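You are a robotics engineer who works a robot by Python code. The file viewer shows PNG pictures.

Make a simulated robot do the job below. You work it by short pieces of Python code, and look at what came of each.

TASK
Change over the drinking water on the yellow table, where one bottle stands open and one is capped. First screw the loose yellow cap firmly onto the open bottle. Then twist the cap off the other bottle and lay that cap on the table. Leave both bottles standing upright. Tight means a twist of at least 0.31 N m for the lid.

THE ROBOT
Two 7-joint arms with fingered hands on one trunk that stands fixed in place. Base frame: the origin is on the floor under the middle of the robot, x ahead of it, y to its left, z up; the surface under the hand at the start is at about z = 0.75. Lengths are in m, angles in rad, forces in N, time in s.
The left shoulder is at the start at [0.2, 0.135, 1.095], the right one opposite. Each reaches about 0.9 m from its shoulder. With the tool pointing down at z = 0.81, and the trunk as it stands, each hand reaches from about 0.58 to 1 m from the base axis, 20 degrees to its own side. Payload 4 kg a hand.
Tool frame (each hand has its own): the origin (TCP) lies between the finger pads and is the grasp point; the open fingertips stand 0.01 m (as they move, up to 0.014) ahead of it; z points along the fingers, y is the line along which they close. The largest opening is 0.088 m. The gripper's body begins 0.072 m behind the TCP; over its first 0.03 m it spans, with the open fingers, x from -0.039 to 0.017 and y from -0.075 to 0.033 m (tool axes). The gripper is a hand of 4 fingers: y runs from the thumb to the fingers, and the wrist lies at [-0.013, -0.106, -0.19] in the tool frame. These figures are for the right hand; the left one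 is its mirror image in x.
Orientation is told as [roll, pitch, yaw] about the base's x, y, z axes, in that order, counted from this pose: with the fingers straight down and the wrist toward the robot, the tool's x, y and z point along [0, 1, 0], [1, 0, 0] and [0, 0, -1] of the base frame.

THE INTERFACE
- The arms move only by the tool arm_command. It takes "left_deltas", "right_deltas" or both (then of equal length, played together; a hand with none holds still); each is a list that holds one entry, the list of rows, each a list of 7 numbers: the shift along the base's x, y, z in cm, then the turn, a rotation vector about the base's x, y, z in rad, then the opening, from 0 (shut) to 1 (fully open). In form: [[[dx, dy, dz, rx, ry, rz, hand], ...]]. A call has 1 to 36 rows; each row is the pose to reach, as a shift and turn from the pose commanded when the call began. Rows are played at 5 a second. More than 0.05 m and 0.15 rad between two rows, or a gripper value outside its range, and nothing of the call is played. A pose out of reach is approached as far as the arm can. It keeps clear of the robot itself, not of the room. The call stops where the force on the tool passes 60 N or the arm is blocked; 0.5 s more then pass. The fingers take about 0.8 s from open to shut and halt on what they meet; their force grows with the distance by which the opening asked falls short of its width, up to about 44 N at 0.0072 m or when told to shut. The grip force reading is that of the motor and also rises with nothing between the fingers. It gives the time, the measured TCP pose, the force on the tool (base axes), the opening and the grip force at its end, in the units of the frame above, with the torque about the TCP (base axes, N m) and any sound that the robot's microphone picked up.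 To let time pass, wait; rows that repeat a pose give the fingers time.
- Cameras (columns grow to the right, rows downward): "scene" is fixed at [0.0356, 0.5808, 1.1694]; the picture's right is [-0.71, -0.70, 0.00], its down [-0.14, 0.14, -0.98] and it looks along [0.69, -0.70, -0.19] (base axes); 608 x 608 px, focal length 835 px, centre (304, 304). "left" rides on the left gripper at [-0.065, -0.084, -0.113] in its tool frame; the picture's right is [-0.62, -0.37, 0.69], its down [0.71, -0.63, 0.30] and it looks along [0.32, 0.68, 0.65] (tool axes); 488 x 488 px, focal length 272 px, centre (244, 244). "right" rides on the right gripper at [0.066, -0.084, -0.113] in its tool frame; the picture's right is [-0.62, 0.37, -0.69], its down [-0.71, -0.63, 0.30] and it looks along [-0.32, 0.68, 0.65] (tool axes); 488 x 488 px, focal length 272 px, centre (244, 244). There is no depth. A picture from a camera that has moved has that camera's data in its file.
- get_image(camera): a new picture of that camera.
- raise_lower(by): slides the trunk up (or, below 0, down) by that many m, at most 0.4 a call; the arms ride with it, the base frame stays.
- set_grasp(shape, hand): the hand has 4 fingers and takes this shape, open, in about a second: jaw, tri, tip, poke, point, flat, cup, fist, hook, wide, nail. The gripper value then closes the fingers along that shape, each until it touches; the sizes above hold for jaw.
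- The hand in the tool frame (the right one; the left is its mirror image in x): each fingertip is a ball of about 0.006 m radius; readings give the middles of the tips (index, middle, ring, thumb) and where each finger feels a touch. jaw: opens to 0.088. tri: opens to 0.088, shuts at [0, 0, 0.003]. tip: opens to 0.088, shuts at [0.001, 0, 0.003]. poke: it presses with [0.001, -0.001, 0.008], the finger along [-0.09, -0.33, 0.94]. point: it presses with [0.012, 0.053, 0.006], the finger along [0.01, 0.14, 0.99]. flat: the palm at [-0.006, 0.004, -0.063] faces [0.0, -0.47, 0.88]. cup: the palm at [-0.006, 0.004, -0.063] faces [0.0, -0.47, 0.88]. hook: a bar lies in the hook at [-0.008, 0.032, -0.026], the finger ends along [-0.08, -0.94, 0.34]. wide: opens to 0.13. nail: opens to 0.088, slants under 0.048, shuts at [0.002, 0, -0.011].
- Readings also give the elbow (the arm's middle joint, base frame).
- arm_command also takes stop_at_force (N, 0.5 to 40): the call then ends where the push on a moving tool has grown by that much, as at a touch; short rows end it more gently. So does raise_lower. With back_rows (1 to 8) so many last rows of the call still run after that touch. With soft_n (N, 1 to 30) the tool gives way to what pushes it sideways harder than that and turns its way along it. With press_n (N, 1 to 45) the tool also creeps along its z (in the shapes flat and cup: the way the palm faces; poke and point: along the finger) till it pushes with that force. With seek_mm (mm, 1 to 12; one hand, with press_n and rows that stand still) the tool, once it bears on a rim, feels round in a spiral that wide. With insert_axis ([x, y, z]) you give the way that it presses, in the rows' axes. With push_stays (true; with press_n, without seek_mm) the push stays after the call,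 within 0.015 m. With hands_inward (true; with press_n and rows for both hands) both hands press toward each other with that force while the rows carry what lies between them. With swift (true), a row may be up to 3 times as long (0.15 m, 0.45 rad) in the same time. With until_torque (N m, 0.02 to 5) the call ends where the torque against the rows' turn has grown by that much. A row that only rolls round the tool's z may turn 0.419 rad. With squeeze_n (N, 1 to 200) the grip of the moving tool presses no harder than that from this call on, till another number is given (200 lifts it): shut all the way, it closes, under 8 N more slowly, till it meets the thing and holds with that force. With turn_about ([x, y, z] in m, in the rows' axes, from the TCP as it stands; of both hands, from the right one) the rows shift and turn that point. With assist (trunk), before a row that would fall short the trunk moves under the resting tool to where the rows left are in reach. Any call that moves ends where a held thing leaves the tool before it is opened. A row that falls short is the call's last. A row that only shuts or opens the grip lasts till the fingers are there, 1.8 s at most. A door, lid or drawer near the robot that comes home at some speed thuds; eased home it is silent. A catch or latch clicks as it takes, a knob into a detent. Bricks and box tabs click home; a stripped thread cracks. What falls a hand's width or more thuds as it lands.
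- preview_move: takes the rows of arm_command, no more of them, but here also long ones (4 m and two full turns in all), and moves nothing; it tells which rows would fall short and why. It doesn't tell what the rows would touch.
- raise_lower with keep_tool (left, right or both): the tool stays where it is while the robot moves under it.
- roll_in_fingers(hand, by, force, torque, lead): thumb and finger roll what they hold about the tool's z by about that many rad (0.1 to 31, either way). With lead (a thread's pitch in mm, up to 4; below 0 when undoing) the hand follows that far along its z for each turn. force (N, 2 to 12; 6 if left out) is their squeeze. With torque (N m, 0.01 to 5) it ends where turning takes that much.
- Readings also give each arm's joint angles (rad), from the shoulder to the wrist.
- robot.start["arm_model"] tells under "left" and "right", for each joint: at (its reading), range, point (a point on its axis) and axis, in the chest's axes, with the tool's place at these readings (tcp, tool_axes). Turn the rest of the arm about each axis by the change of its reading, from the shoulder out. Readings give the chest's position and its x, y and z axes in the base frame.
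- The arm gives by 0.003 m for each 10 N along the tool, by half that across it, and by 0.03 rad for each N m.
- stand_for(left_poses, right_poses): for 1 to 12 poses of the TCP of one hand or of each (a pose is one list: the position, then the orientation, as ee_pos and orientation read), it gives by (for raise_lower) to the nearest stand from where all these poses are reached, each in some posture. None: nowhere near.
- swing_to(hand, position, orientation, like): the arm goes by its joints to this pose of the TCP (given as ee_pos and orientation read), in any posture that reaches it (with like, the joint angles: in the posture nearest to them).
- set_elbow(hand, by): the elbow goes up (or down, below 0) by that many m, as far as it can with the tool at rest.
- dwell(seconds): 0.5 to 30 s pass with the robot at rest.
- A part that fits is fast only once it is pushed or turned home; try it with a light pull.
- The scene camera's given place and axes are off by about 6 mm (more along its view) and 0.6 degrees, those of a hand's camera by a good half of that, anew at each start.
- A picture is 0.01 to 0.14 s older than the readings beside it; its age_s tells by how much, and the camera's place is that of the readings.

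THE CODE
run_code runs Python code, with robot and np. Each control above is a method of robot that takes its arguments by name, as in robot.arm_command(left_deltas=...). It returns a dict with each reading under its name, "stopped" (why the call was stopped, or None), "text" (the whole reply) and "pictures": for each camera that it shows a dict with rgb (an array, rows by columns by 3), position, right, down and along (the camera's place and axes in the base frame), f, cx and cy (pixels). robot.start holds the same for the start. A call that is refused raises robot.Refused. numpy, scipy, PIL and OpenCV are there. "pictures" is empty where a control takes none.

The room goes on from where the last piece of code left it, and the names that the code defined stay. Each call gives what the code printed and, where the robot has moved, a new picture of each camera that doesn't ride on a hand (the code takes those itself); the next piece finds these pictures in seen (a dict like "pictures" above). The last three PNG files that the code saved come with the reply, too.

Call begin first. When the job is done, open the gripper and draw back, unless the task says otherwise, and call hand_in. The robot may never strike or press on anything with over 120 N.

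Request:
begin()

```text
The code runs in /workdir/runs/start0.
clock: 0.0
left_ee_pos: [0.5469, 0.2767, 1.1396]
left_orientation: [-0.001, 0.001, 0.0]
left_contact_force: [-0.3, -0.2, 0.0]
left_torque: [0.02, 0.02, 0.01]
left_opening: 0.0876
left_grasp_force: 0.1
left_shape: jaw
left_fingertips: [[-0.0053, 0.0483, 0.0018], [0.0091, 0.0499, 0.0022], [0.0229, 0.0492, -0.0003], [-0.0009, -0.05, 0.0009]]
left_joint angles: [0.482, -0.131, -0.079, 2.224, 0.614, 0.571, -1.005]
left_elbow: [0.1891, 0.1316, 1.4546]
right_ee_pos: [0.6223, -0.2078, 1.1639]
right_orientation: [0.0, 0.003, 0.002]
right_contact_force: [-0.7, -0.6, 0.7]
right_torque: [0.02, 0.01, 0.01]
right_opening: 0.0876
right_grasp_force: 0.1
right_shape: jaw
right_fingertips: [[0.0049, 0.0487, 0.0021], [-0.0089, 0.0499, 0.0033], [-0.023, 0.0494, -0.0001], [0.0, -0.0502, 0.0007]]
right_joint angles: [0.18, -0.045, -0.087, 2.053, 0.314, 0.527, -0.49]
right_elbow: [0.2188, -0.1418, 1.459]
trunk travel left (down, up): [-0.55, 0.22]
chest position: [0.2024, 0.0007, 1.093]
chest axes: [[1.0, 0.0, -0.0011], [0.0, 1.0, 0.0], [0.0011, 0.0, 1.0]]
at 0 s; pictures: scene
```

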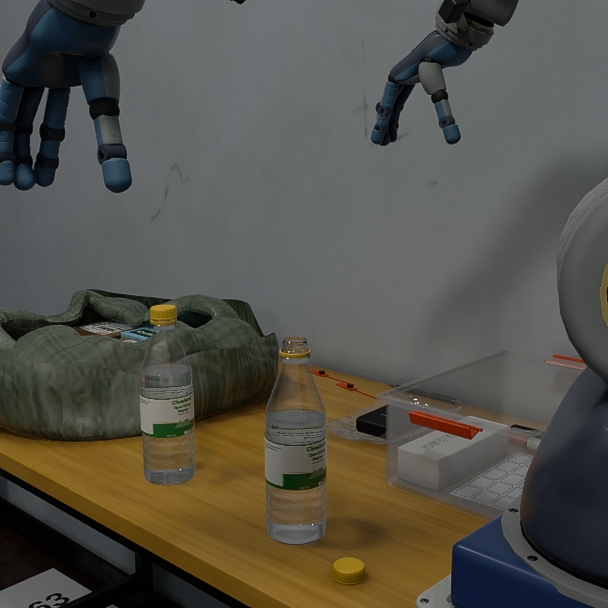

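```python
from PIL import Image
import numpy as np, json
print(robot.start.keys())
print(robot.start['arm_model'])
pics={}
for c in ['scene','left','right']:
    r=robot.get_image(camera=c)
    p=r['pictures'][c]
    pics[c]=p
    print(c,{k:v for k,v in p.items() if k!='rgb'})
    im=Image.fromarray(p['rgb'])
    im.resize((im.width*2,im.height*2),Image.LANCZOS).save(f'{c}.png')
```

```text
dict_keys(['stopped', 'text', 'clock', 'left_ee_pos', 'left_orientation', 'left_contact_force', 'left_torque', 'left_opening', 'left_grasp_force', 'left_shape', 'left_fingertips', 'left_joint angles', 'left_elbow', 'right_ee_pos', 'right_orientation', 'right_contact_force', 'right_torque', 'right_opening', 'right_grasp_force', 'right_shape', 'right_fingertips', 'right_joint angles', 'right_elbow', 'trunk travel left (down, up)', 'chest position', 'chest axes', 'pictures', 'arm_model'])
{'left': {'at': [0.48223, -0.1316, -0.07906, 2.22268, 0.61401, 0.5716, -1.00583], 'range': [[-2.16421, 2.16421], [-1.46608, 2.05949], [-2.56563, 2.56563], [0.03491, 2.56563], [-2.86234, 2.86234], [-2.00713, 2.00713], [-3.00197, 3.00197]], 'point': [[-0.0011, 0.135, -0.1495], [-0.0012, 0.135, 0.0005], [-0.0139, 0.1284, 0.1077], [-0.0125, 0.1326, 0.3626], [0.0784, 0.1894, 0.3439], [0.2387, 0.2887, 0.236], [0.2809, 0.2887, 0.1802]], 'axis': [[-0.0011, 0.0, 1.0], [-0.4638, 0.886, -0.0005], [0.1174, 0.0609, -0.9912], [-0.5317, 0.8468, -0.0109], [-0.7379, -0.4569, 0.4966], [-0.674, 0.5354, -0.509], [-0.6026, -0.0001, 0.798]], 'slides': [False, False, False, False, False, False, False], 'tcp': [0.3448, 0.2761, 0.0463], 'tool_axes': [[-0.0001, 1.0, 0.0], [1.0, 0.0001, 0.001], [0.001, 0.0, -1.0]]}, 'right': {'at': [0.17959, -0.04503, -0.08657, 2.05338, 0.31346, 0.52639, -0.48974], 'range': [[-2.16421, 2.16421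], [-1.46608, 2.05949], [-2.56563, 2.56563], [0.03491, 2.56563], [-2.86234, 2.86234], [-2.00713, 2.00713], [-3.00197, 3.00197]], 'point': [[-0.0011, -0.135, -0.1495], [-0.0012, -0.135, 0.0005], [-0.0061, -0.1342, 0.1085], [0.0181, -0.1419, 0.3622], [0.1226, -0.1703, 0.3525], [0.3127, -0.2217, 0.2606], [0.3549, -0.2217, 0.2048]], 'axis': [[0.0011, 0.0, -1.0], [0.1785, 0.9839, 0.0002], [-0.0455, 0.008, 0.9989], [0.2629, 0.9648, 0.0042], [0.8748, -0.2365, -0.4228], [0.3755, 0.8824, 0.2834], [0.6027, -0.0002, -0.798]], 'slides': [False, False, False, False, False, False, False], 'tcp': [0.4188, -0.2091, 0.0709], 'tool_axes': [[0.0001, 1.0, -0.0001], [1.0, -0.0001, 0.0011], [0.0011, -0.0001, -1.0]]}}
scene {'position': array([0.0356, 0.5808, 1.1694]), 'right': array([-0.7146, -0.6995,  0.    ]), 'down': array([-0.1351,  0.138 , -0.9812]), 'along': array([ 0.6863, -0.7012, -0.1932]), 'f': 835.2, 'cx': 304.0, 'cy': 304.0, 'age_s': 0.044}
left {'position': array([0.4628, 0.2116, 1.2521]), 'right': array([-0.3698, -0.6204, -0.6916]), 'down': array([-0.6311,  0.7141, -0.3031]), 'along': array([ 0.6819,  0.3243, -0.6556]), 'f': 271.6, 'cx': 244.0, 'cy': 244.0, 'age_s': 0.017}
right {'position': array([ 0.5386, -0.1433,  1.2774]), 'right': array([ 0.3686, -0.6198,  0.6929]), 'down': array([-0.6316, -0.7138, -0.3026]), 'along': array([ 0.6821, -0.3261, -0.6545]), 'f': 271.6, 'cx': 244.0, 'cy': 244.0, 'age_s': 0.016}
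at 0 s; pictures: scene.png, left.png, right.png
```

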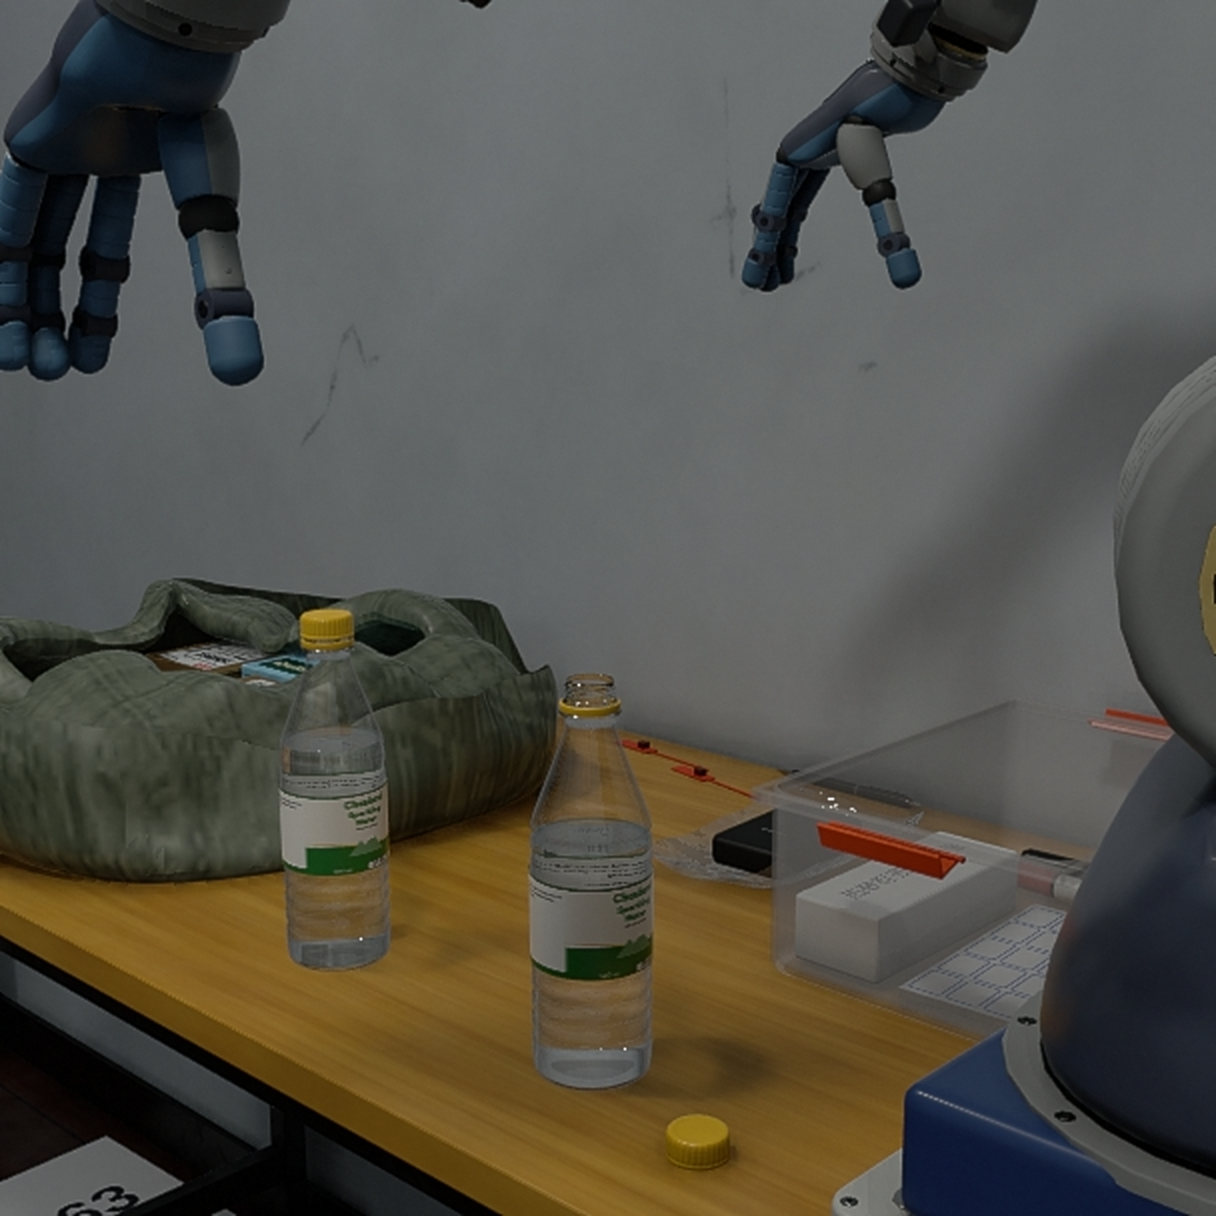

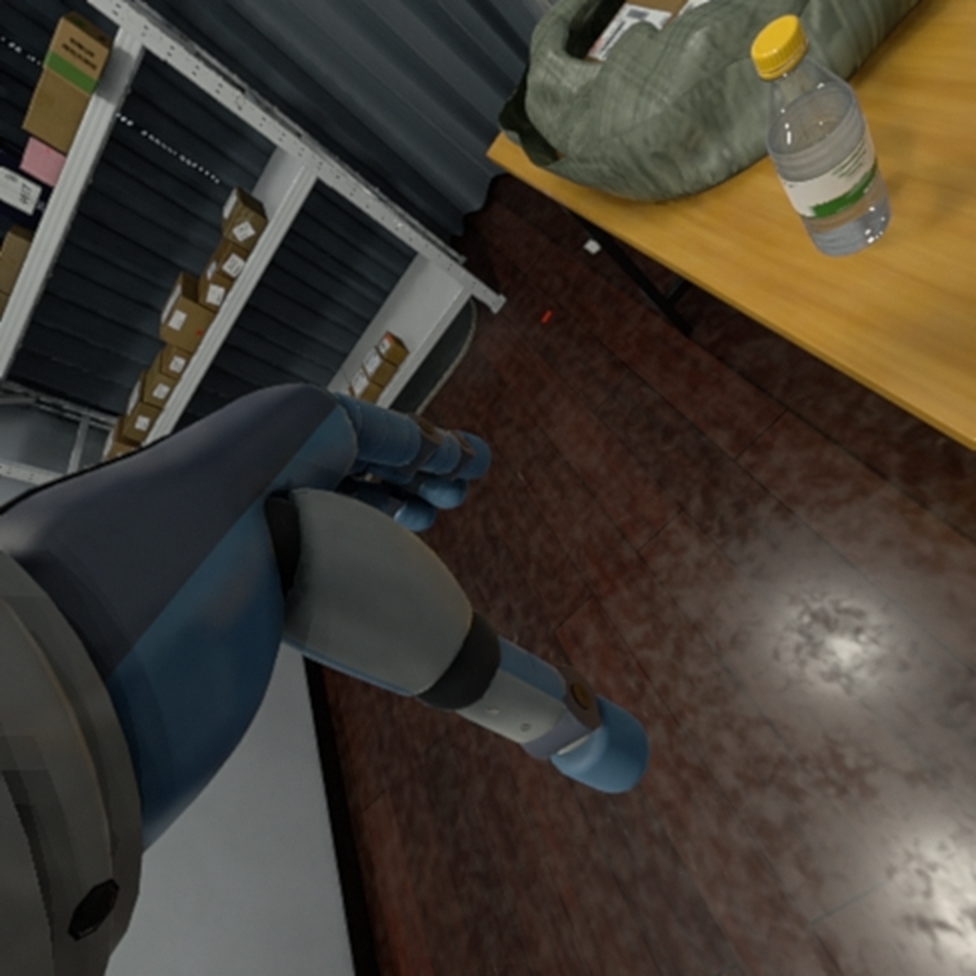

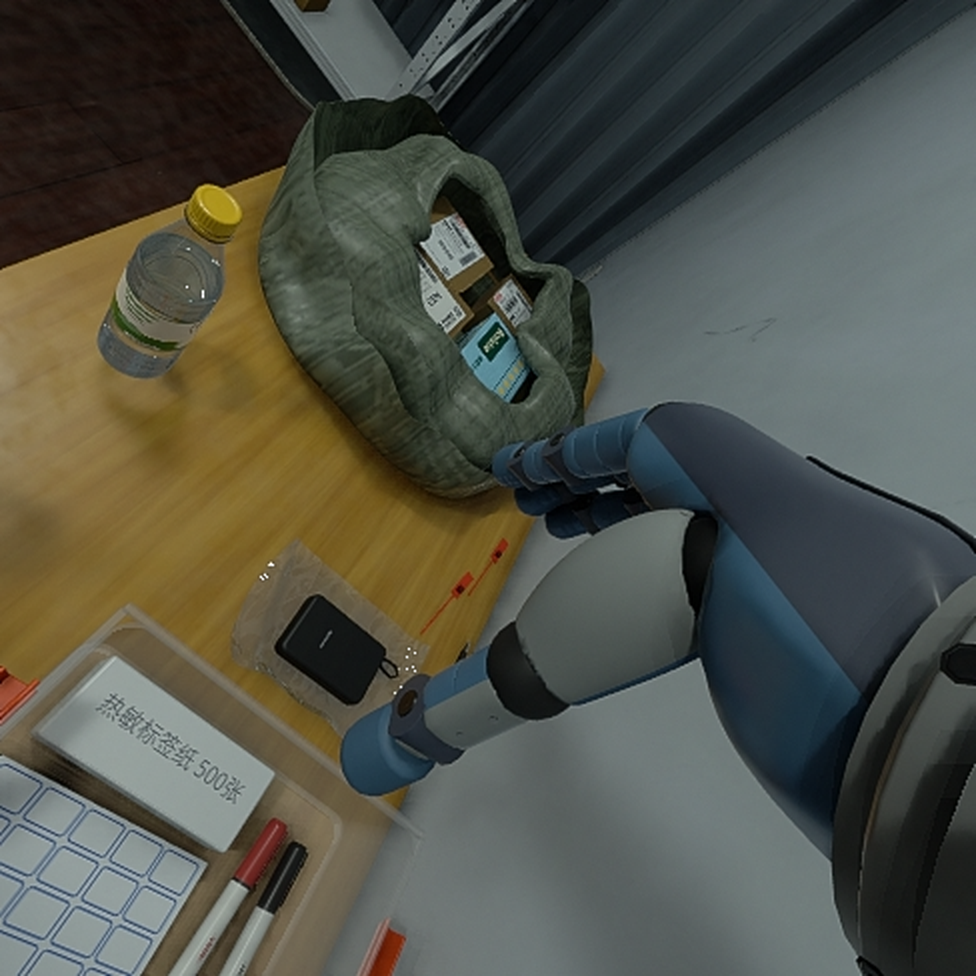

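```python
from scipy.spatial.transform import Rotation as R
np.set_printoptions(precision=4,suppress=True,linewidth=150)
def ray(p,u,v):
    d=np.array(p['along'])+np.array(p['right'])*(u-p['cx'])/p['f']+np.array(p['down'])*(v-p['cy'])/p['f']
    return np.array(p['position']),d/np.linalg.norm(d)
def onz(p,u,v,z):
    o,d=ray(p,u,v); return o+d*(z-o[2])/d[2]
def proj(p,X):
    q=np.array(X)-p['position']; z=q@p['along']
    return np.array([p['cx']+p['f']*(q@p['right'])/z,p['cy']+p['f']*(q@p['down'])/z])
def tri(rays):
    A=np.zeros((3,3));b=np.zeros(3)
    for o,d in rays:
        M=np.eye(3)-np.outer(d,d);A+=M;b+=M@o
    X=np.linalg.solve(A,b)
    return X,[np.linalg.norm(np.cross(X-o,d)) for o,d in rays]
print('cap top',tri([ray(pics['scene'],327/2,616/2),ray(pics['left'],776/2,38/2),ray(pics['right'],217/2,206/2)]))
print('base',tri([ray(pics['scene'],339/2,950/2),ray(pics['left'],851/2,222/2),ray(pics['right'],137/2,343/2)]))
for z in [0.74,0.75,0.76]:
    print(z,onz(pics['scene'],339/2,950/2,z),onz(pics['scene'],593/2,1063/2,z),onz(pics['scene'],698/2,1152/2,z))
def crop(p,box,s,name):
    im=Image.fromarray(p['rgb']).crop(box); im=im.resize((im.width*s,im.height*s),Image.BICUBIC); im.save(name)
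crop(pics['scene'],(240,320,400,600),4,'a.png')
crop(pics['scene'],(110,290,230,500),5,'b.png')
```

```text
cap top (array([ 0.8448, -0.0105,  0.9658]), [np.float64(0.006345749208042771), np.float64(0.004957645706478073), np.float64(0.00197111224510881)])
base (array([ 0.8477, -0.0102,  0.7561]), [np.float64(0.0025645528127504953), np.float64(0.005244561372058107), np.float64(0.0034588297708766248)])
0.74 [ 0.8786 -0.0297  0.74  ] [ 0.6473 -0.0322  0.74  ] [ 0.5413 -0.0003  0.74  ]
0.75 [ 0.859  -0.0155  0.75  ] [ 0.633  -0.0179  0.75  ] [0.5295 0.0132 0.75  ]
0.76 [ 0.8394 -0.0013  0.76  ] [ 0.6188 -0.0036  0.76  ] [0.5177 0.0267 0.76  ]
at 0 s; pictures: a.png, b.png
```

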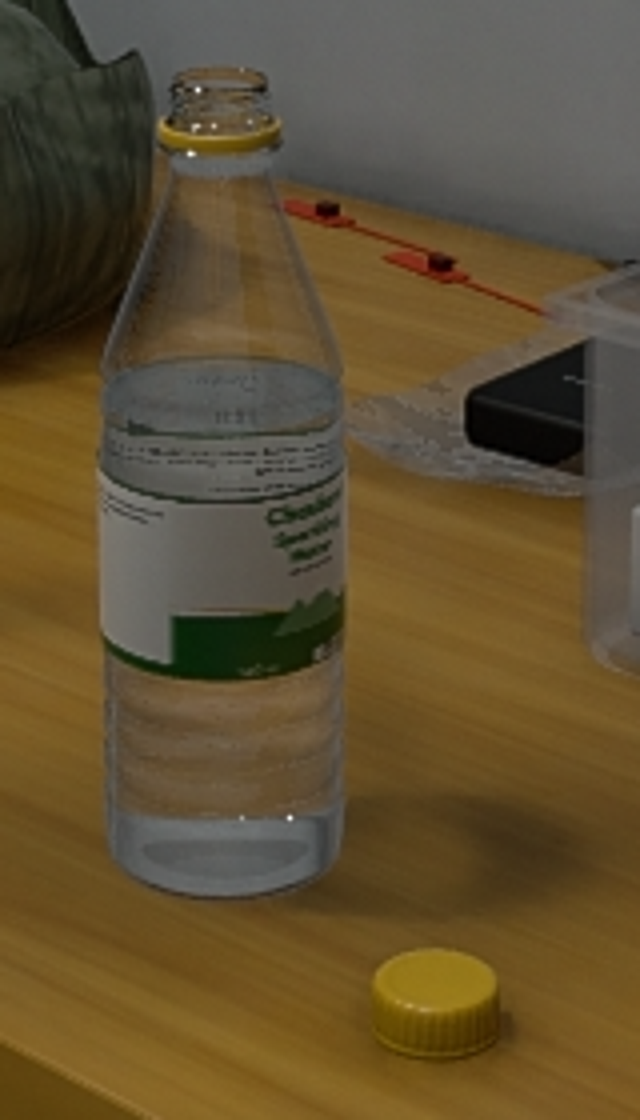

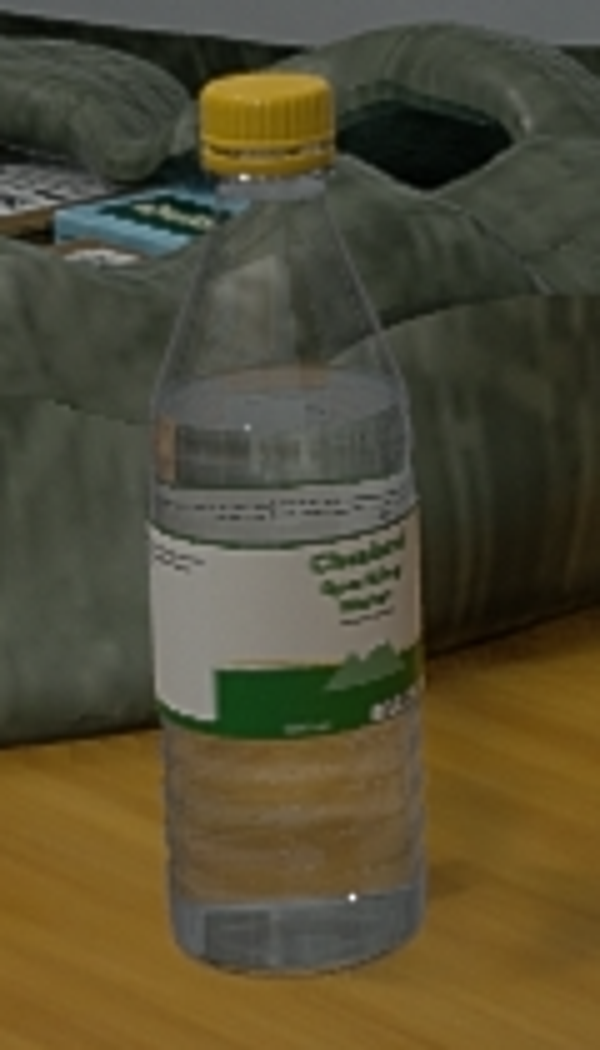

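```python
R0=np.array([[0,1,0],[1,0,0],[0,0,-1.]])
def o2R(o): return R.from_euler('xyz',o).as_matrix()@R0
def R2o(M): return R.from_matrix(M@R0.T).as_euler('xyz')
AM=robot.start['arm_model']
chest0=np.array(robot.start['chest position']); chestA=np.array(robot.start['chest axes']).T
def fk(h,q,chest=chest0,pts=False):
    m=AM[h]; T=np.eye(4); P=[]; Ax=[]
    for i in range(7):
        a=np.array(m['axis'][i]);a/=np.linalg.norm(a);p=np.array(m['point'][i])
        P.append(chestA@(T[:3,:3]@p+T[:3,3])+chest); Ax.append(chestA@T[:3,:3]@a)
        Ri=R.from_rotvec(a*(q[i]-m['at'][i])).as_matrix()
        Ti=np.eye(4);Ti[:3,:3]=Ri;Ti[:3,3]=p-Ri@p
        T=T@Ti
    pos=chestA@(T[:3,:3]@np.array(m['tcp'])+T[:3,3])+chest
    M=chestA@T[:3,:3]@np.array(m['tool_axes']).T
    if pts: return pos,M,np.array(P),np.array(Ax)
    return pos,M
for h in ['left','right']:
    print(fk(h,robot.start[h+'_joint angles']))
def ik(h,pos,M,q0,chest=chest0,it=80):
    q=np.array(q0,float); rg=np.array(AM[h]['range'])
    for k in range(it):
        p,Mm,P,Ax=fk(h,q,chest,True)
        e=np.r_[pos-p,0.3*R.from_matrix(M@Mm.T).as_rotvec()]
        if np.linalg.norm(e)<2e-4: break
        J=np.vstack([np.cross(Ax,p-P).T,0.3*Ax.T])
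        dq=J.T@np.linalg.solve(J@J.T+1e-3*np.eye(6),e)
        dq*=min(1,0.3/np.abs(dq).max())
        q=np.clip(q+dq,rg[:,0]+0.02,rg[:,1]-0.02)
    return q,np.linalg.norm(e)
for name,pos in [('cap',[0.523,0.02,0.76]),('A',[0.625,-0.013,0.96]),('B',[0.846,-0.011,0.96])]:
    for yaw in [-1.0,-0.5,0,0.5,1.0,1.5,2.0,2.5,3.0]:
        r=robot.stand_for(right_poses=[pos+[0,0,yaw]])
        print(name,yaw,r['text'][:150].replace('\n',' | '))
```

```text
(array([0.547 , 0.2766, 1.1382]), array([[-0.0008,  1.    , -0.0014],
       [ 1.    ,  0.0008, -0.0011],
       [-0.0011, -0.0014, -1.    ]]))
(array([ 0.6212, -0.2087,  1.1635]), array([[ 0.0008,  1.    , -0.0001],
       [ 1.    , -0.0008,  0.0004],
       [ 0.0004, -0.0001, -1.    ]]))
cap -1.0 by: 0.0
cap -0.5 by: 0.0
cap 0 by: 0.0
cap 0.5 by: 0.0
cap 1.0 by: 0.0
cap 1.5 by: 0.0
cap 2.0 by: 0.0
cap 2.5 by: 0.0
cap 3.0 by: 0.0
A -1.0 by: 0.0
A -0.5 by: 0.0
A 0 by: 0.0
A 0.5 by: 0.0
A 1.0 by: 0.0
A 1.5 by: 0.0
A 2.0 by: 0.0
A 2.5 by: 0.0
A 3.0 by: 0.0
B -1.0 by: 0.0
B -0.5 by: 0.0
B 0 by: 0.0
B 0.5 by: 0.0
B 1.0 by: 0.0
B 1.5 by: None
B 2.0 by: None
B 2.5 by: None
B 3.0 by: None
at 0 s; pictures: scene
```

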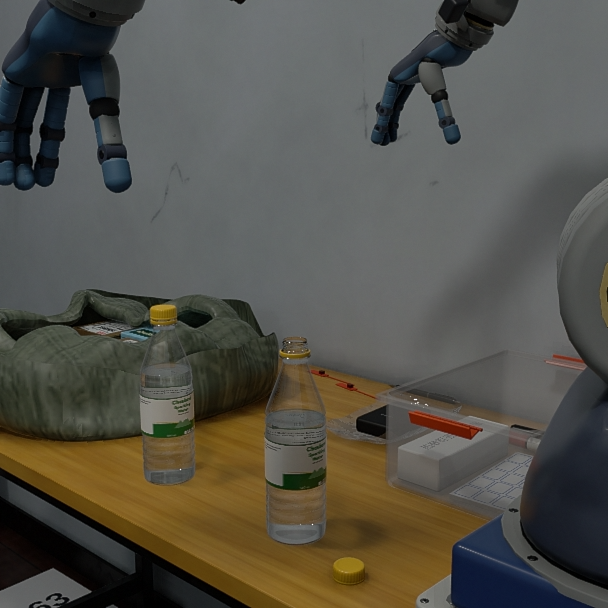

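```python
S=dict(robot.start)
CMD={h:(np.array(S[h+'_ee_pos']),o2R(S[h+'_orientation'])) for h in ['left','right']}
GR={'left':1.0,'right':1.0}
def upd(r):
    global S
    S.update({k:v for k,v in r.items() if k!='pictures'}); return r
def meas(h): return np.array(S[h+'_ee_pos']),o2R(S[h+'_orientation'])
def sync(h): CMD[h]=meas(h)
def show(h):
    print(h,'t',S['clock'],'pos',S[h+'_ee_pos'],'ori',S[h+'_orientation'],'F',S[h+'_contact_force'],'T',S[h+'_torque'],'open',S[h+'_opening'],'gf',S[h+'_grasp_force'],'q',S[h+'_joint angles'],'stop',S.get('stopped'))
def mkrows(h,pos=None,M=None,g=None,step=0.03,astep=0.12,n=None,hold=0):
    p0,M0=CMD[h]
    pos=p0 if pos is None else np.array(pos,float)
    if M is None: M=M0
    M=np.array(M,float)
    if M.shape==(3,): M=o2R(M)
    d=pos-p0; rv=R.from_matrix(M@M0.T).as_rotvec()
    if n is None: n=max(1,int(np.ceil(np.linalg.norm(d)/step)),int(np.ceil(np.linalg.norm(rv)/astep)))
    g=GR[h] if g is None else g
    rows=[list(map(float,np.r_[d*100*k/n,rv*k/n,g])) for k in range(1,n+1)]
    rows+= [rows[-1]]*hold
    return rows,pos,M,g
def prev(h,pos=None,M=None,**k):
    rows,_,_,_=mkrows(h,pos,M,**k)
    r=robot.preview_move(**{h+'_deltas':[rows]}); print(r['text']); return r
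def move(h,pos=None,M=None,g=None,step=0.03,astep=0.12,n=None,hold=0,verbose=True,**kw):
    rows,pos,M,g=mkrows(h,pos,M,g,step,astep,n,hold)
    r=upd(robot.arm_command(**{h+'_deltas':[rows]},**kw))
    GR[h]=g
    pm,Mm=meas(h)
    if r['stopped'] or np.linalg.norm(pm-pos)>0.006 or 'press_n' in kw:
        sync(h); print('SYNC; text:',[l for l in r['text'].split('\n') if not l.startswith(('left_','right_','chest','trunk','clock'))])
    else: CMD[h]=(pos,M)
    if verbose: show(h)
    return r
LOG=[]
def snap(c,name=None,s=2):
    r=robot.get_image(camera=c); p=r['pictures'][c]
    p=dict(p); p['tcp']=meas(c) if c!='scene' else None; p['cam']=c
    LOG.append(p)
    if name:
        im=Image.fromarray(p['rgb']); im.resize((im.width*s,im.height*s),Image.LANCZOS).save(name)
    print('pic',len(LOG)-1,c)
    return p
prev('right',[0.58,-0.15,1.10],[0,0,1.2])
r=move('right',[0.58,-0.15,1.10],[0,0,1.2])
print(r['text'])
p=snap('right','a.png')
```

```text
every row is in reach
right fingertips at the last pose, as now bent (base frame): [[0.591, -0.104, 1.099], [0.604, -0.108, 1.098], [0.617, -0.113, 1.101], [0.56, -0.198, 1.1]]
right t 2.5 pos [0.5787, -0.152, 1.1007] ori [0.002, -0.001, 1.198] F [0.5, 0.2, -0.1] T [0.01, 0.01, -0.02] open 0.0876 gf 0.1 q [0.204, 0.147, -0.138, 2.044, 0.777, 1.082, -1.963] stop None
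clock: 2.5
left_ee_pos: [0.5468, 0.2767, 1.1397]
left_orientation: [-0.001, 0.001, 0.0]
left_contact_force: [-0.1, 0.0, -0.6]
left_torque: [-0.01, -0.01, -0.01]
left_opening: 0.0876
left_grasp_force: 0.1
left_shape: jaw
left_fingertips: [[-0.0053, 0.0483, 0.0018], [0.0091, 0.0499, 0.0022], [0.0229, 0.0492, -0.0003], [-0.0009, -0.05, 0.0009]]
left_joint angles: [0.483, -0.131, -0.079, 2.222, 0.613, 0.572, -1.004]
left_elbow: [0.1891, 0.1316, 1.4546]
right_ee_pos: [0.5787, -0.152, 1.1007]
right_orientation: [0.002, -0.001, 1.198]
right_contact_force: [0.5, 0.2, -0.1]
right_torque: [0.01, 0.01, -0.02]
right_opening: 0.0876
right_grasp_force: 0.1
right_shape: jaw
right_fingertips: [[0.0049, 0.0487, 0.0021], [-0.0089, 0.0499, 0.0033], [-0.023, 0.0494, -0.0001], [0.0, -0.0502, 0.0007]]
right_joint angles: [0.204, 0.147, -0.138, 2.044, 0.777, 1.082, -1.963]
right_elbow: [0.2876, -0.1584, 1.4447]
right joints allow a turn about the tool's z of: [1.047, -2.618]
trunk travel left (down, up): [-0.55, 0.22]
chest position: [0.2024, 0.0007, 1.093]
chest axes: [[1.0, 0.0, -0.0011], [0.0, 1.0, 0.0], [0.0011, 0.0, 1.0]]
pic 0 right
at 2 s; pictures: scene, a.png
```

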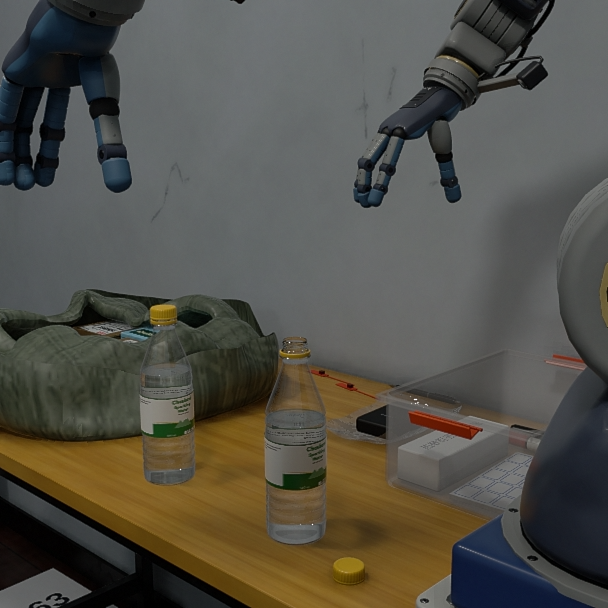

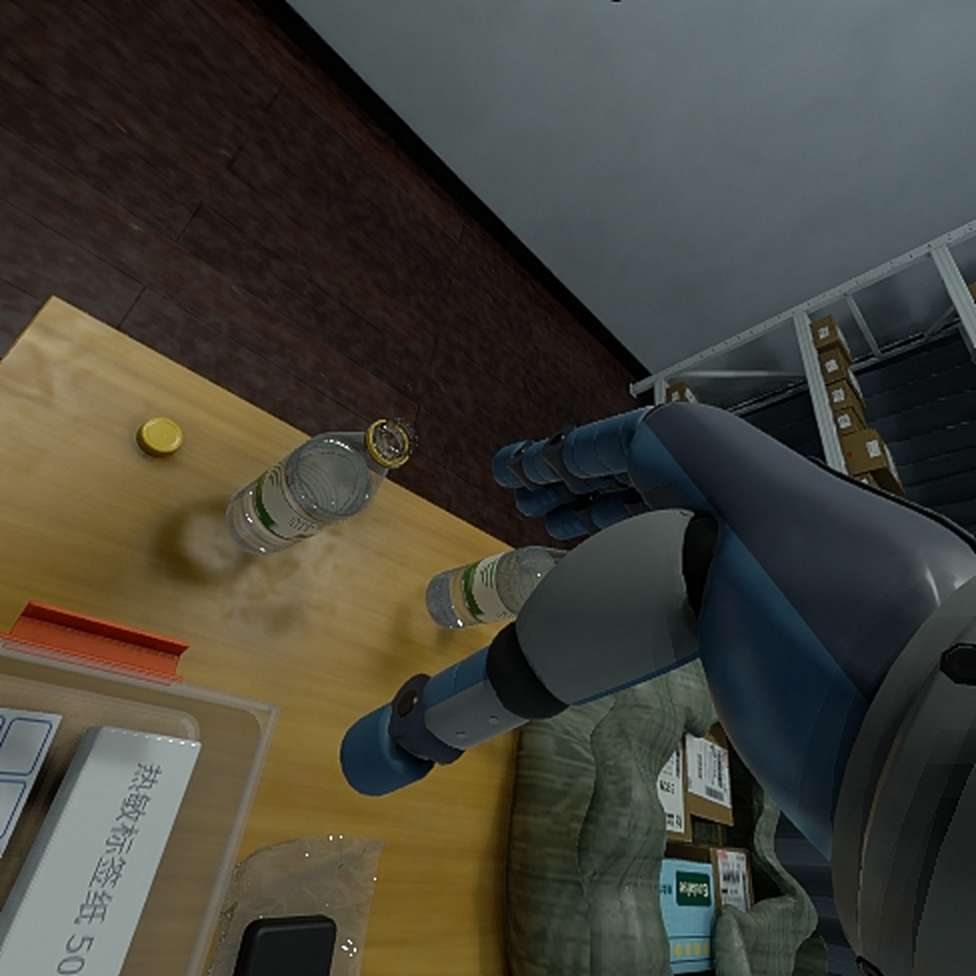

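```python
sc=pics['scene']
print('cap',tri([ray(sc,240+436/4,320+982/4),ray(LOG[0],160/2,435/2)]))
print('ring',tri([ray(sc,240+220/4,320+132/4),ray(LOG[0],389/2,444/2)]))
print('corner',onz(LOG[0],53/2,295/2,0.75),onz(LOG[0],520/2,549/2,0.75),'box',onz(LOG[0],277/2,707/2,0.87),onz(LOG[0],188/2,646/2,0.86),onz(LOG[0],31/2,601/2,0.86))
print('clip',tri([ray(sc,820/2,823/2),ray(LOG[0],188/2,646/2)]),tri([ray(sc,945/2,856/2),ray(LOG[0],31/2,601/2)]))
move('right',[0.59,-0.07,1.05],[0,0,1.2])
p=snap('right','a.png')
move('left',[0.58,0.22,1.03],[0,0,-1.1])
p=snap('left','b.png')
```

```text
cap (array([0.5218, 0.0215, 0.7671]), [np.float64(0.0005291706791599151), np.float64(0.0005291706791599867)])
ring (array([ 0.6236, -0.009 ,  0.9527]), [np.float64(0.0020985584237765372), np.float64(0.0020985584237768703)])
corner [0.4141 0.1    0.75  ] [0.9477 0.1021 0.75  ] box [ 0.6359 -0.1634  0.87  ] [ 0.5774 -0.1414  0.86  ] [ 0.4994 -0.1403  0.86  ]
clip (array([ 0.5759, -0.1426,  0.87  ]), [np.float64(0.001156029298835108), np.float64(0.0011560292988349774)]) (array([ 0.4976, -0.1432,  0.8707]), [np.float64(0.0017469768139918153), np.float64(0.0017469768139918118)])
right t 4.4 pos [0.5887, -0.0711, 1.0494] ori [0.005, -0.003, 1.197] F [-0.4, -0.2, 0.6] T [0.02, -0.01, 0.02] open 0.0876 gf 0.2 q [0.086, 0.209, -0.028, 2.147, 0.916, 0.838, -1.963] stop None
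pic 1 right
left t 7.4 pos [0.5798, 0.2196, 1.0299] ori [-0.001, -0.003, -1.098] F [0.2, 0.0, 0.1] T [0.03, -0.02, 0.01] open 0.0876 gf 0.0 q [0.436, 0.304, -0.072, 2.086, 0.845, 0.977, -2.171] stop None
pic 2 left
at 7 s; pictures: scene, a.png, b.png
```

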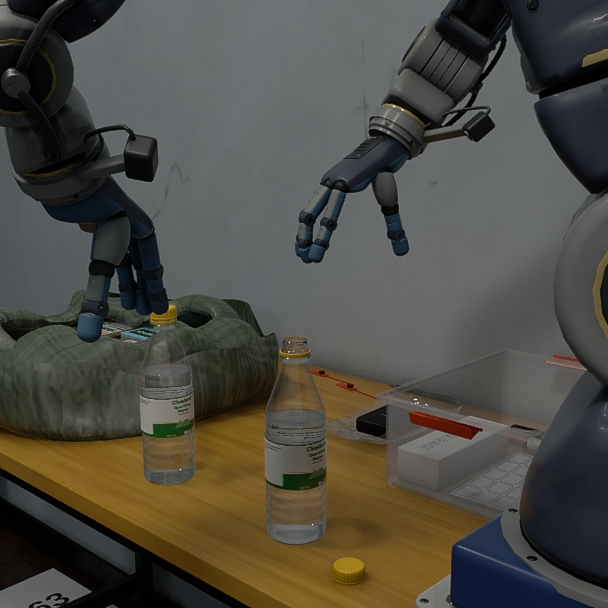

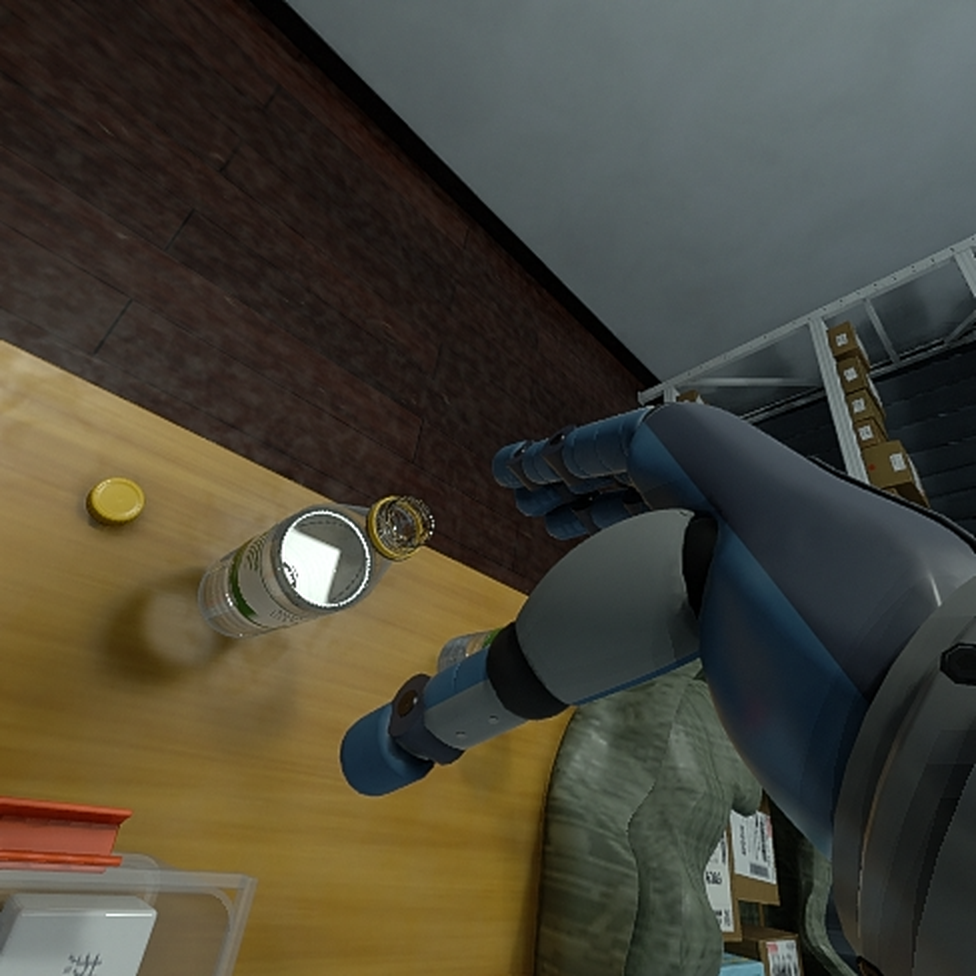

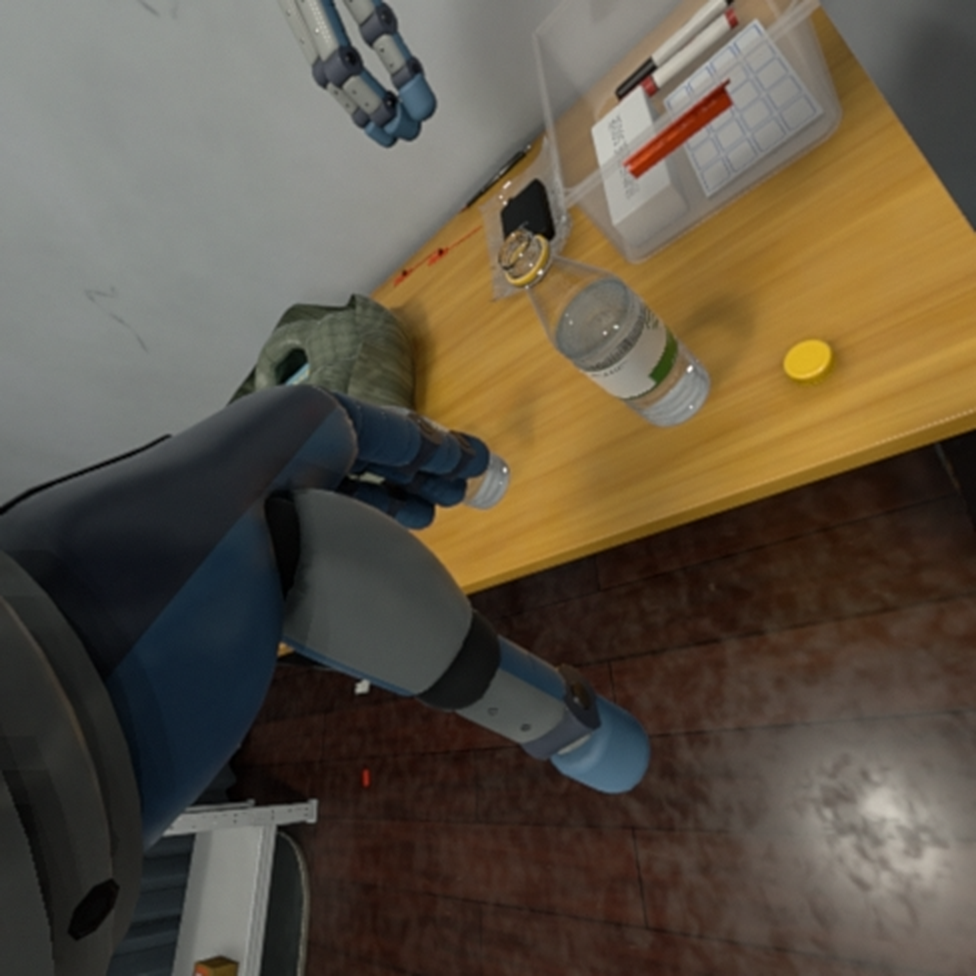

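```python
print('cap',tri([ray(LOG[0],160/2,435/2),ray(LOG[1],116/2,500/2),ray(LOG[2],807/2,359/2)]))
print('ring',tri([ray(LOG[0],389/2,444/2),ray(LOG[1],399/2,528/2),ray(LOG[2],527/2,261/2)]))
def crops(items,name,s=8):
    ims=[]
    for p,(u,v),w in items:
        u=int(round(u));v=int(round(v))
        im=Image.fromarray(p['rgb']).crop((u-w,v-w,u+w,v+w)).resize((2*w*s,2*w*s),Image.BICUBIC); ims.append(im)
        print('crop origin',u-w,v-w,'scale',s)
    W=sum(i.width for i in ims);H=max(i.height for i in ims)
    o=Image.new('RGB',(W,H));x=0
    for i in ims:o.paste(i,(x,0));x+=i.width
    o.save(name)
crops([(LOG[0],(195,222),25),(LOG[1],(200,264),25),(LOG[2],(263,129),25)],'a.png')
crops([(LOG[0],(80,218),25),(LOG[1],(58,250),25),(LOG[2],(403,180),25)],'b.png')
```

```text
cap (array([0.5208, 0.0209, 0.7687]), [np.float64(0.0006930427066927499), np.float64(0.001954437771350508), np.float64(0.0022289993780279663)])
ring (array([ 0.6201, -0.01  ,  0.952 ]), [np.float64(0.0017396779480003779), np.float64(0.0024968697306884725), np.float64(0.0038689274638904624)])
crop origin 170 197 scale 8
crop origin 175 239 scale 8
crop origin 238 104 scale 8
crop origin 55 193 scale 8
crop origin 33 225 scale 8
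crop origin 378 155 scale 8
at 7 s; pictures: a.png, b.png
```

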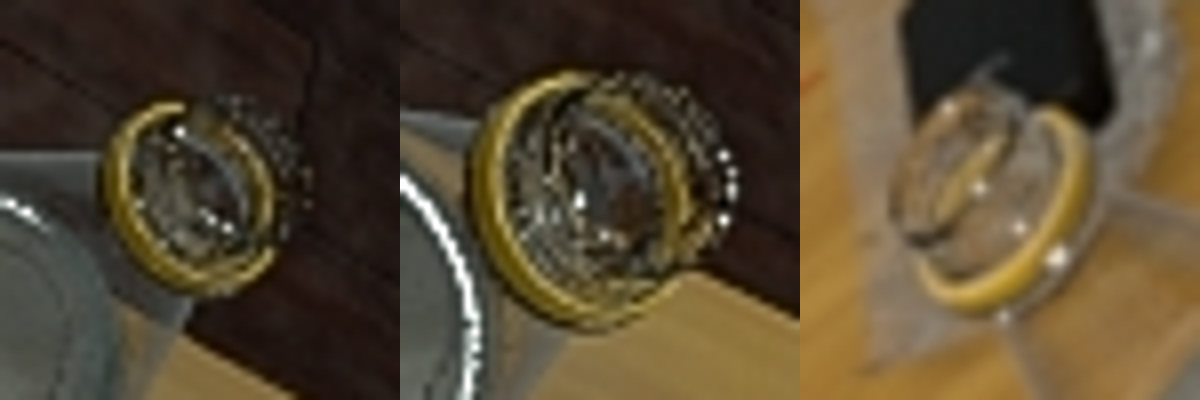

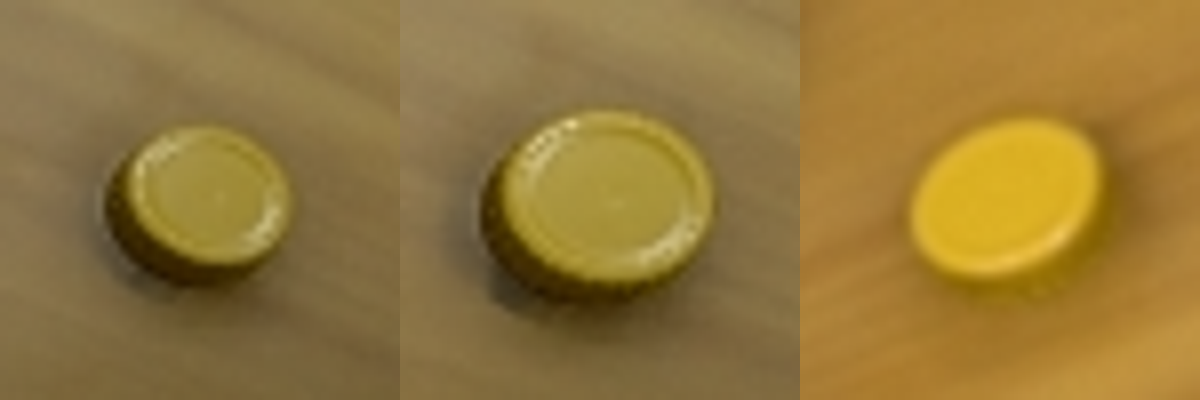

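```python
r=upd(robot.set_grasp(shape='tri',hand='right')); print(S['right_fingertips'])
move('right',[0.50,-0.02,1.03],[0,0,0.5])
p=snap('right','a.png')
move('right',[0.64,-0.06,1.04],[0,0,2.0])
p=snap('right','b.png')
move('right',[0.60,-0.10,1.04],[0,0,0.7])
p=snap('right','c.png')
```

```text
[[0.0068, 0.0493, 0.0022], [-0.0065, 0.0497, 0.0035], [-0.0213, -0.0055, -0.0408], [0.0, -0.0502, 0.0007]]
SYNC; text: ['right hand out of reach, approached as far as the arm can: row 6 (row 6: joint 4 at its end (1 is at the shoulder); short by 0.019 m and 0.122 rad)', "right joints allow a turn about the tool's z of: [0.0, -4.014]"]
right t 9.8 pos [0.5132, -0.0294, 1.0331] ori [0.001, 0.001, 0.614] F [-0.3, 0.1, 0.2] T [-0.01, 0.0, 0.01] open 0.0865 gf 0.1 q [-0.052, -0.066, 0.089, 2.56, 1.389, 0.291, -1.766] stop None
pic 3 right
right t 12.6 pos [0.641, -0.0612, 1.0413] ori [-0.001, -0.006, 2.001] F [-0.6, 0.2, 0.2] T [0.01, 0.0, -0.01] open 0.0865 gf 0.2 q [0.082, 0.531, 0.066, 1.658, 0.565, 1.312, -2.271] stop None
pic 4 right
right t 15.4 pos [0.6023, -0.1017, 1.0413] ori [0.001, -0.001, 0.698] F [0.4, -0.9, -0.1] T [0.0, 0.03, -0.03] open 0.0865 gf 0.0 q [0.106, 0.148, -0.03, 2.262, 1.098, 0.531, -1.752] stop None
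pic 5 right
at 15 s; pictures: scene, a.png, b.png, c.png
```

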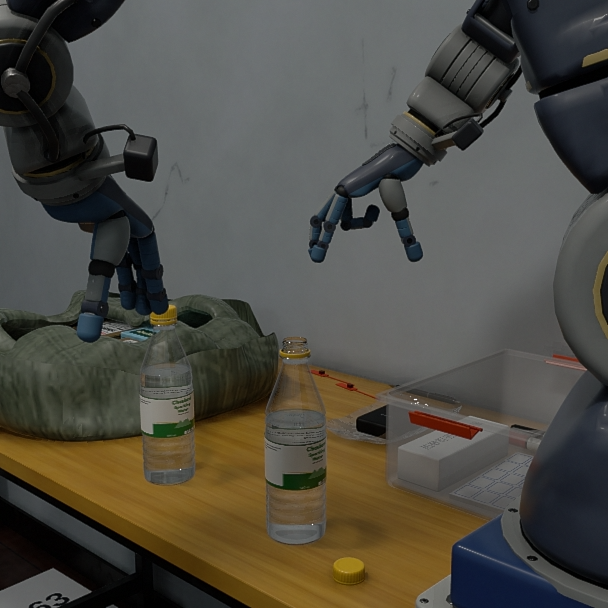

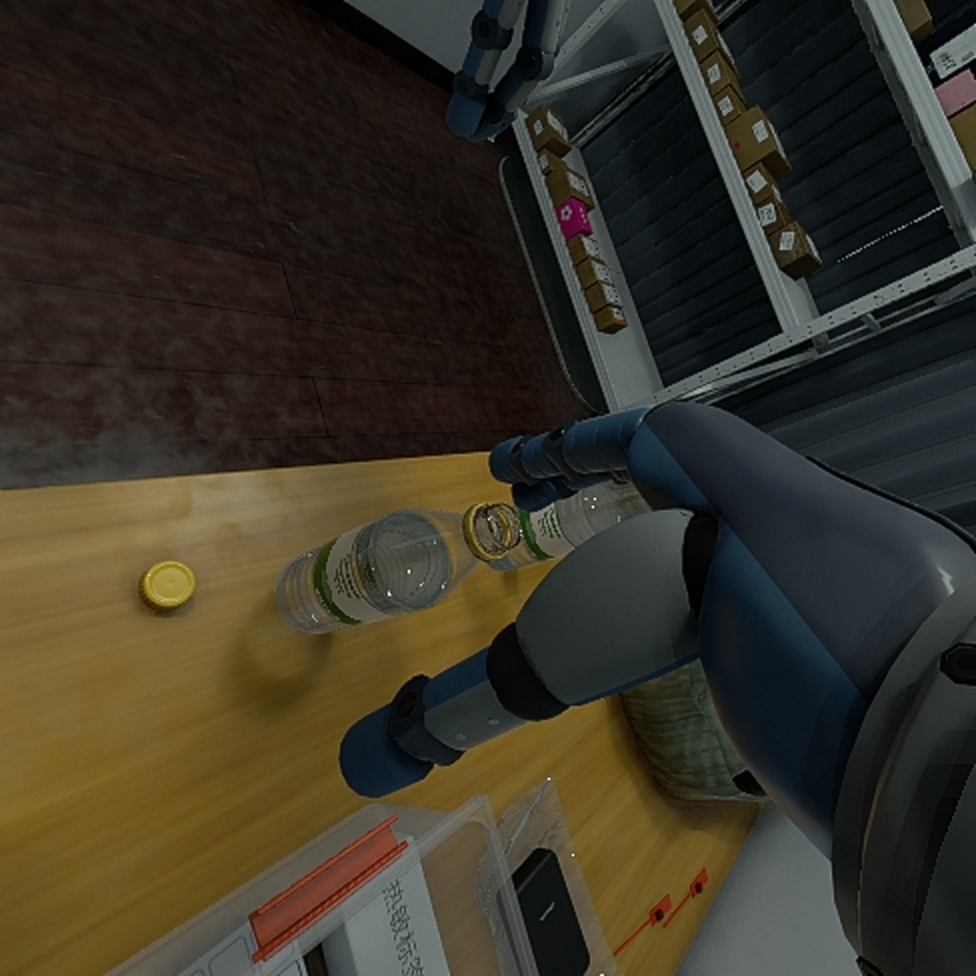

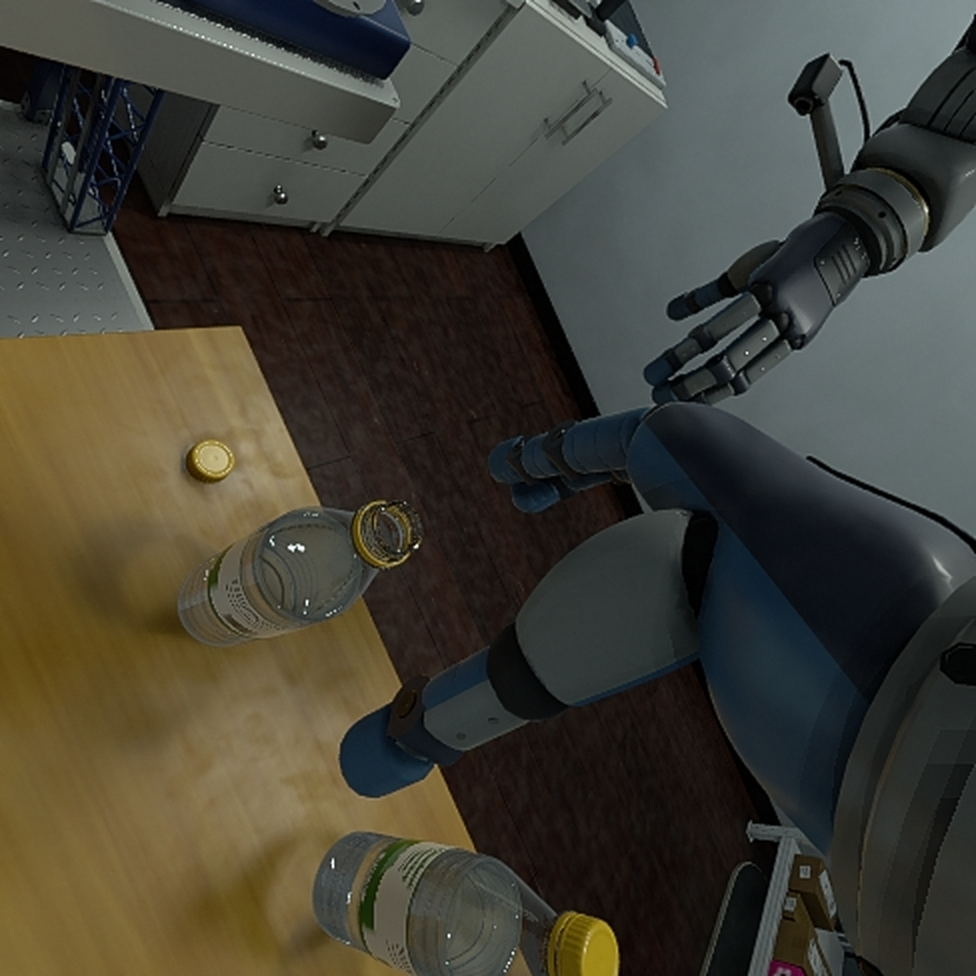

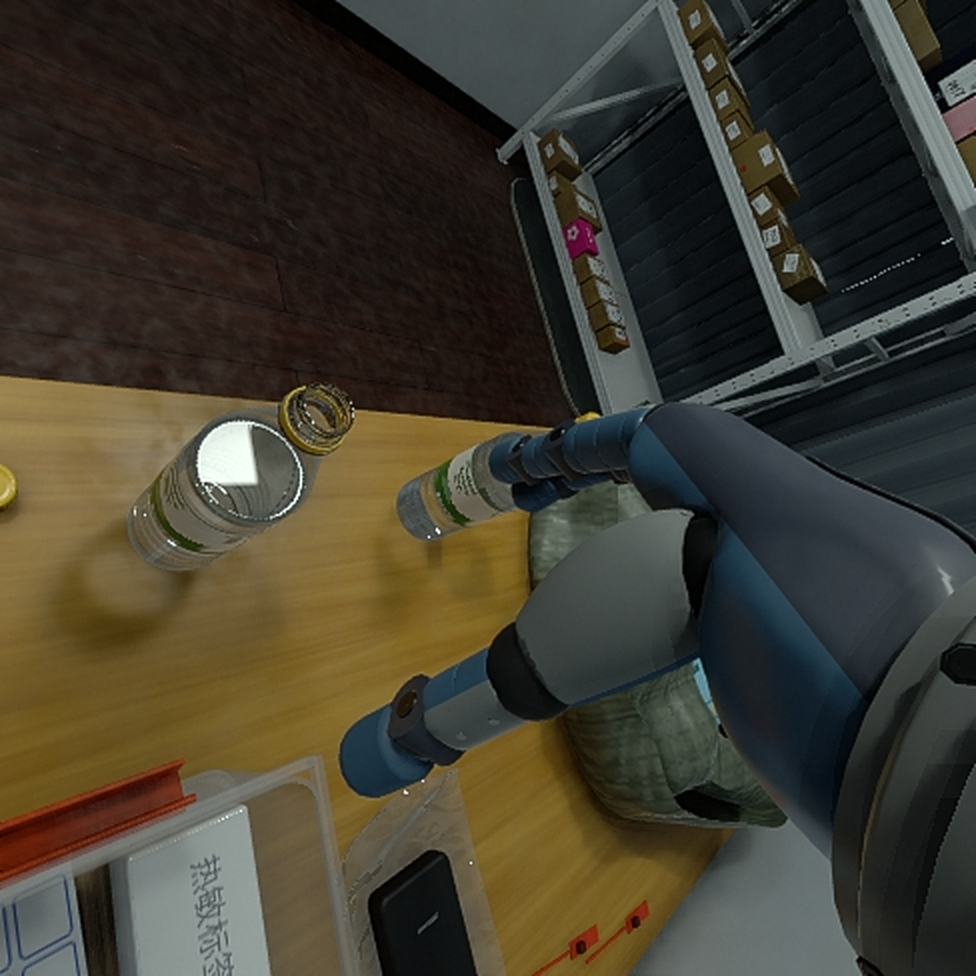

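```python
crops([(LOG[3],(247,265),25),(LOG[4],(194,267),25),(LOG[5],(158,209),25)],'a.png')
crops([(LOG[3],(83,293),25),(LOG[4],(105,230),25),(LOG[4],(293,470),25)],'b.png')
crops([(pics['left'],(388,22),25),(pics['right'],(107,106),25),(pics['scene'],(163,315),25)],'c.png')
```

```text
crop origin 222 240 scale 8
crop origin 169 242 scale 8
crop origin 133 184 scale 8
crop origin 58 268 scale 8
crop origin 80 205 scale 8
crop origin 268 445 scale 8
crop origin 363 -3 scale 8
crop origin 82 81 scale 8
crop origin 138 290 scale 8
at 15 s; pictures: a.png, b.png, c.png
```

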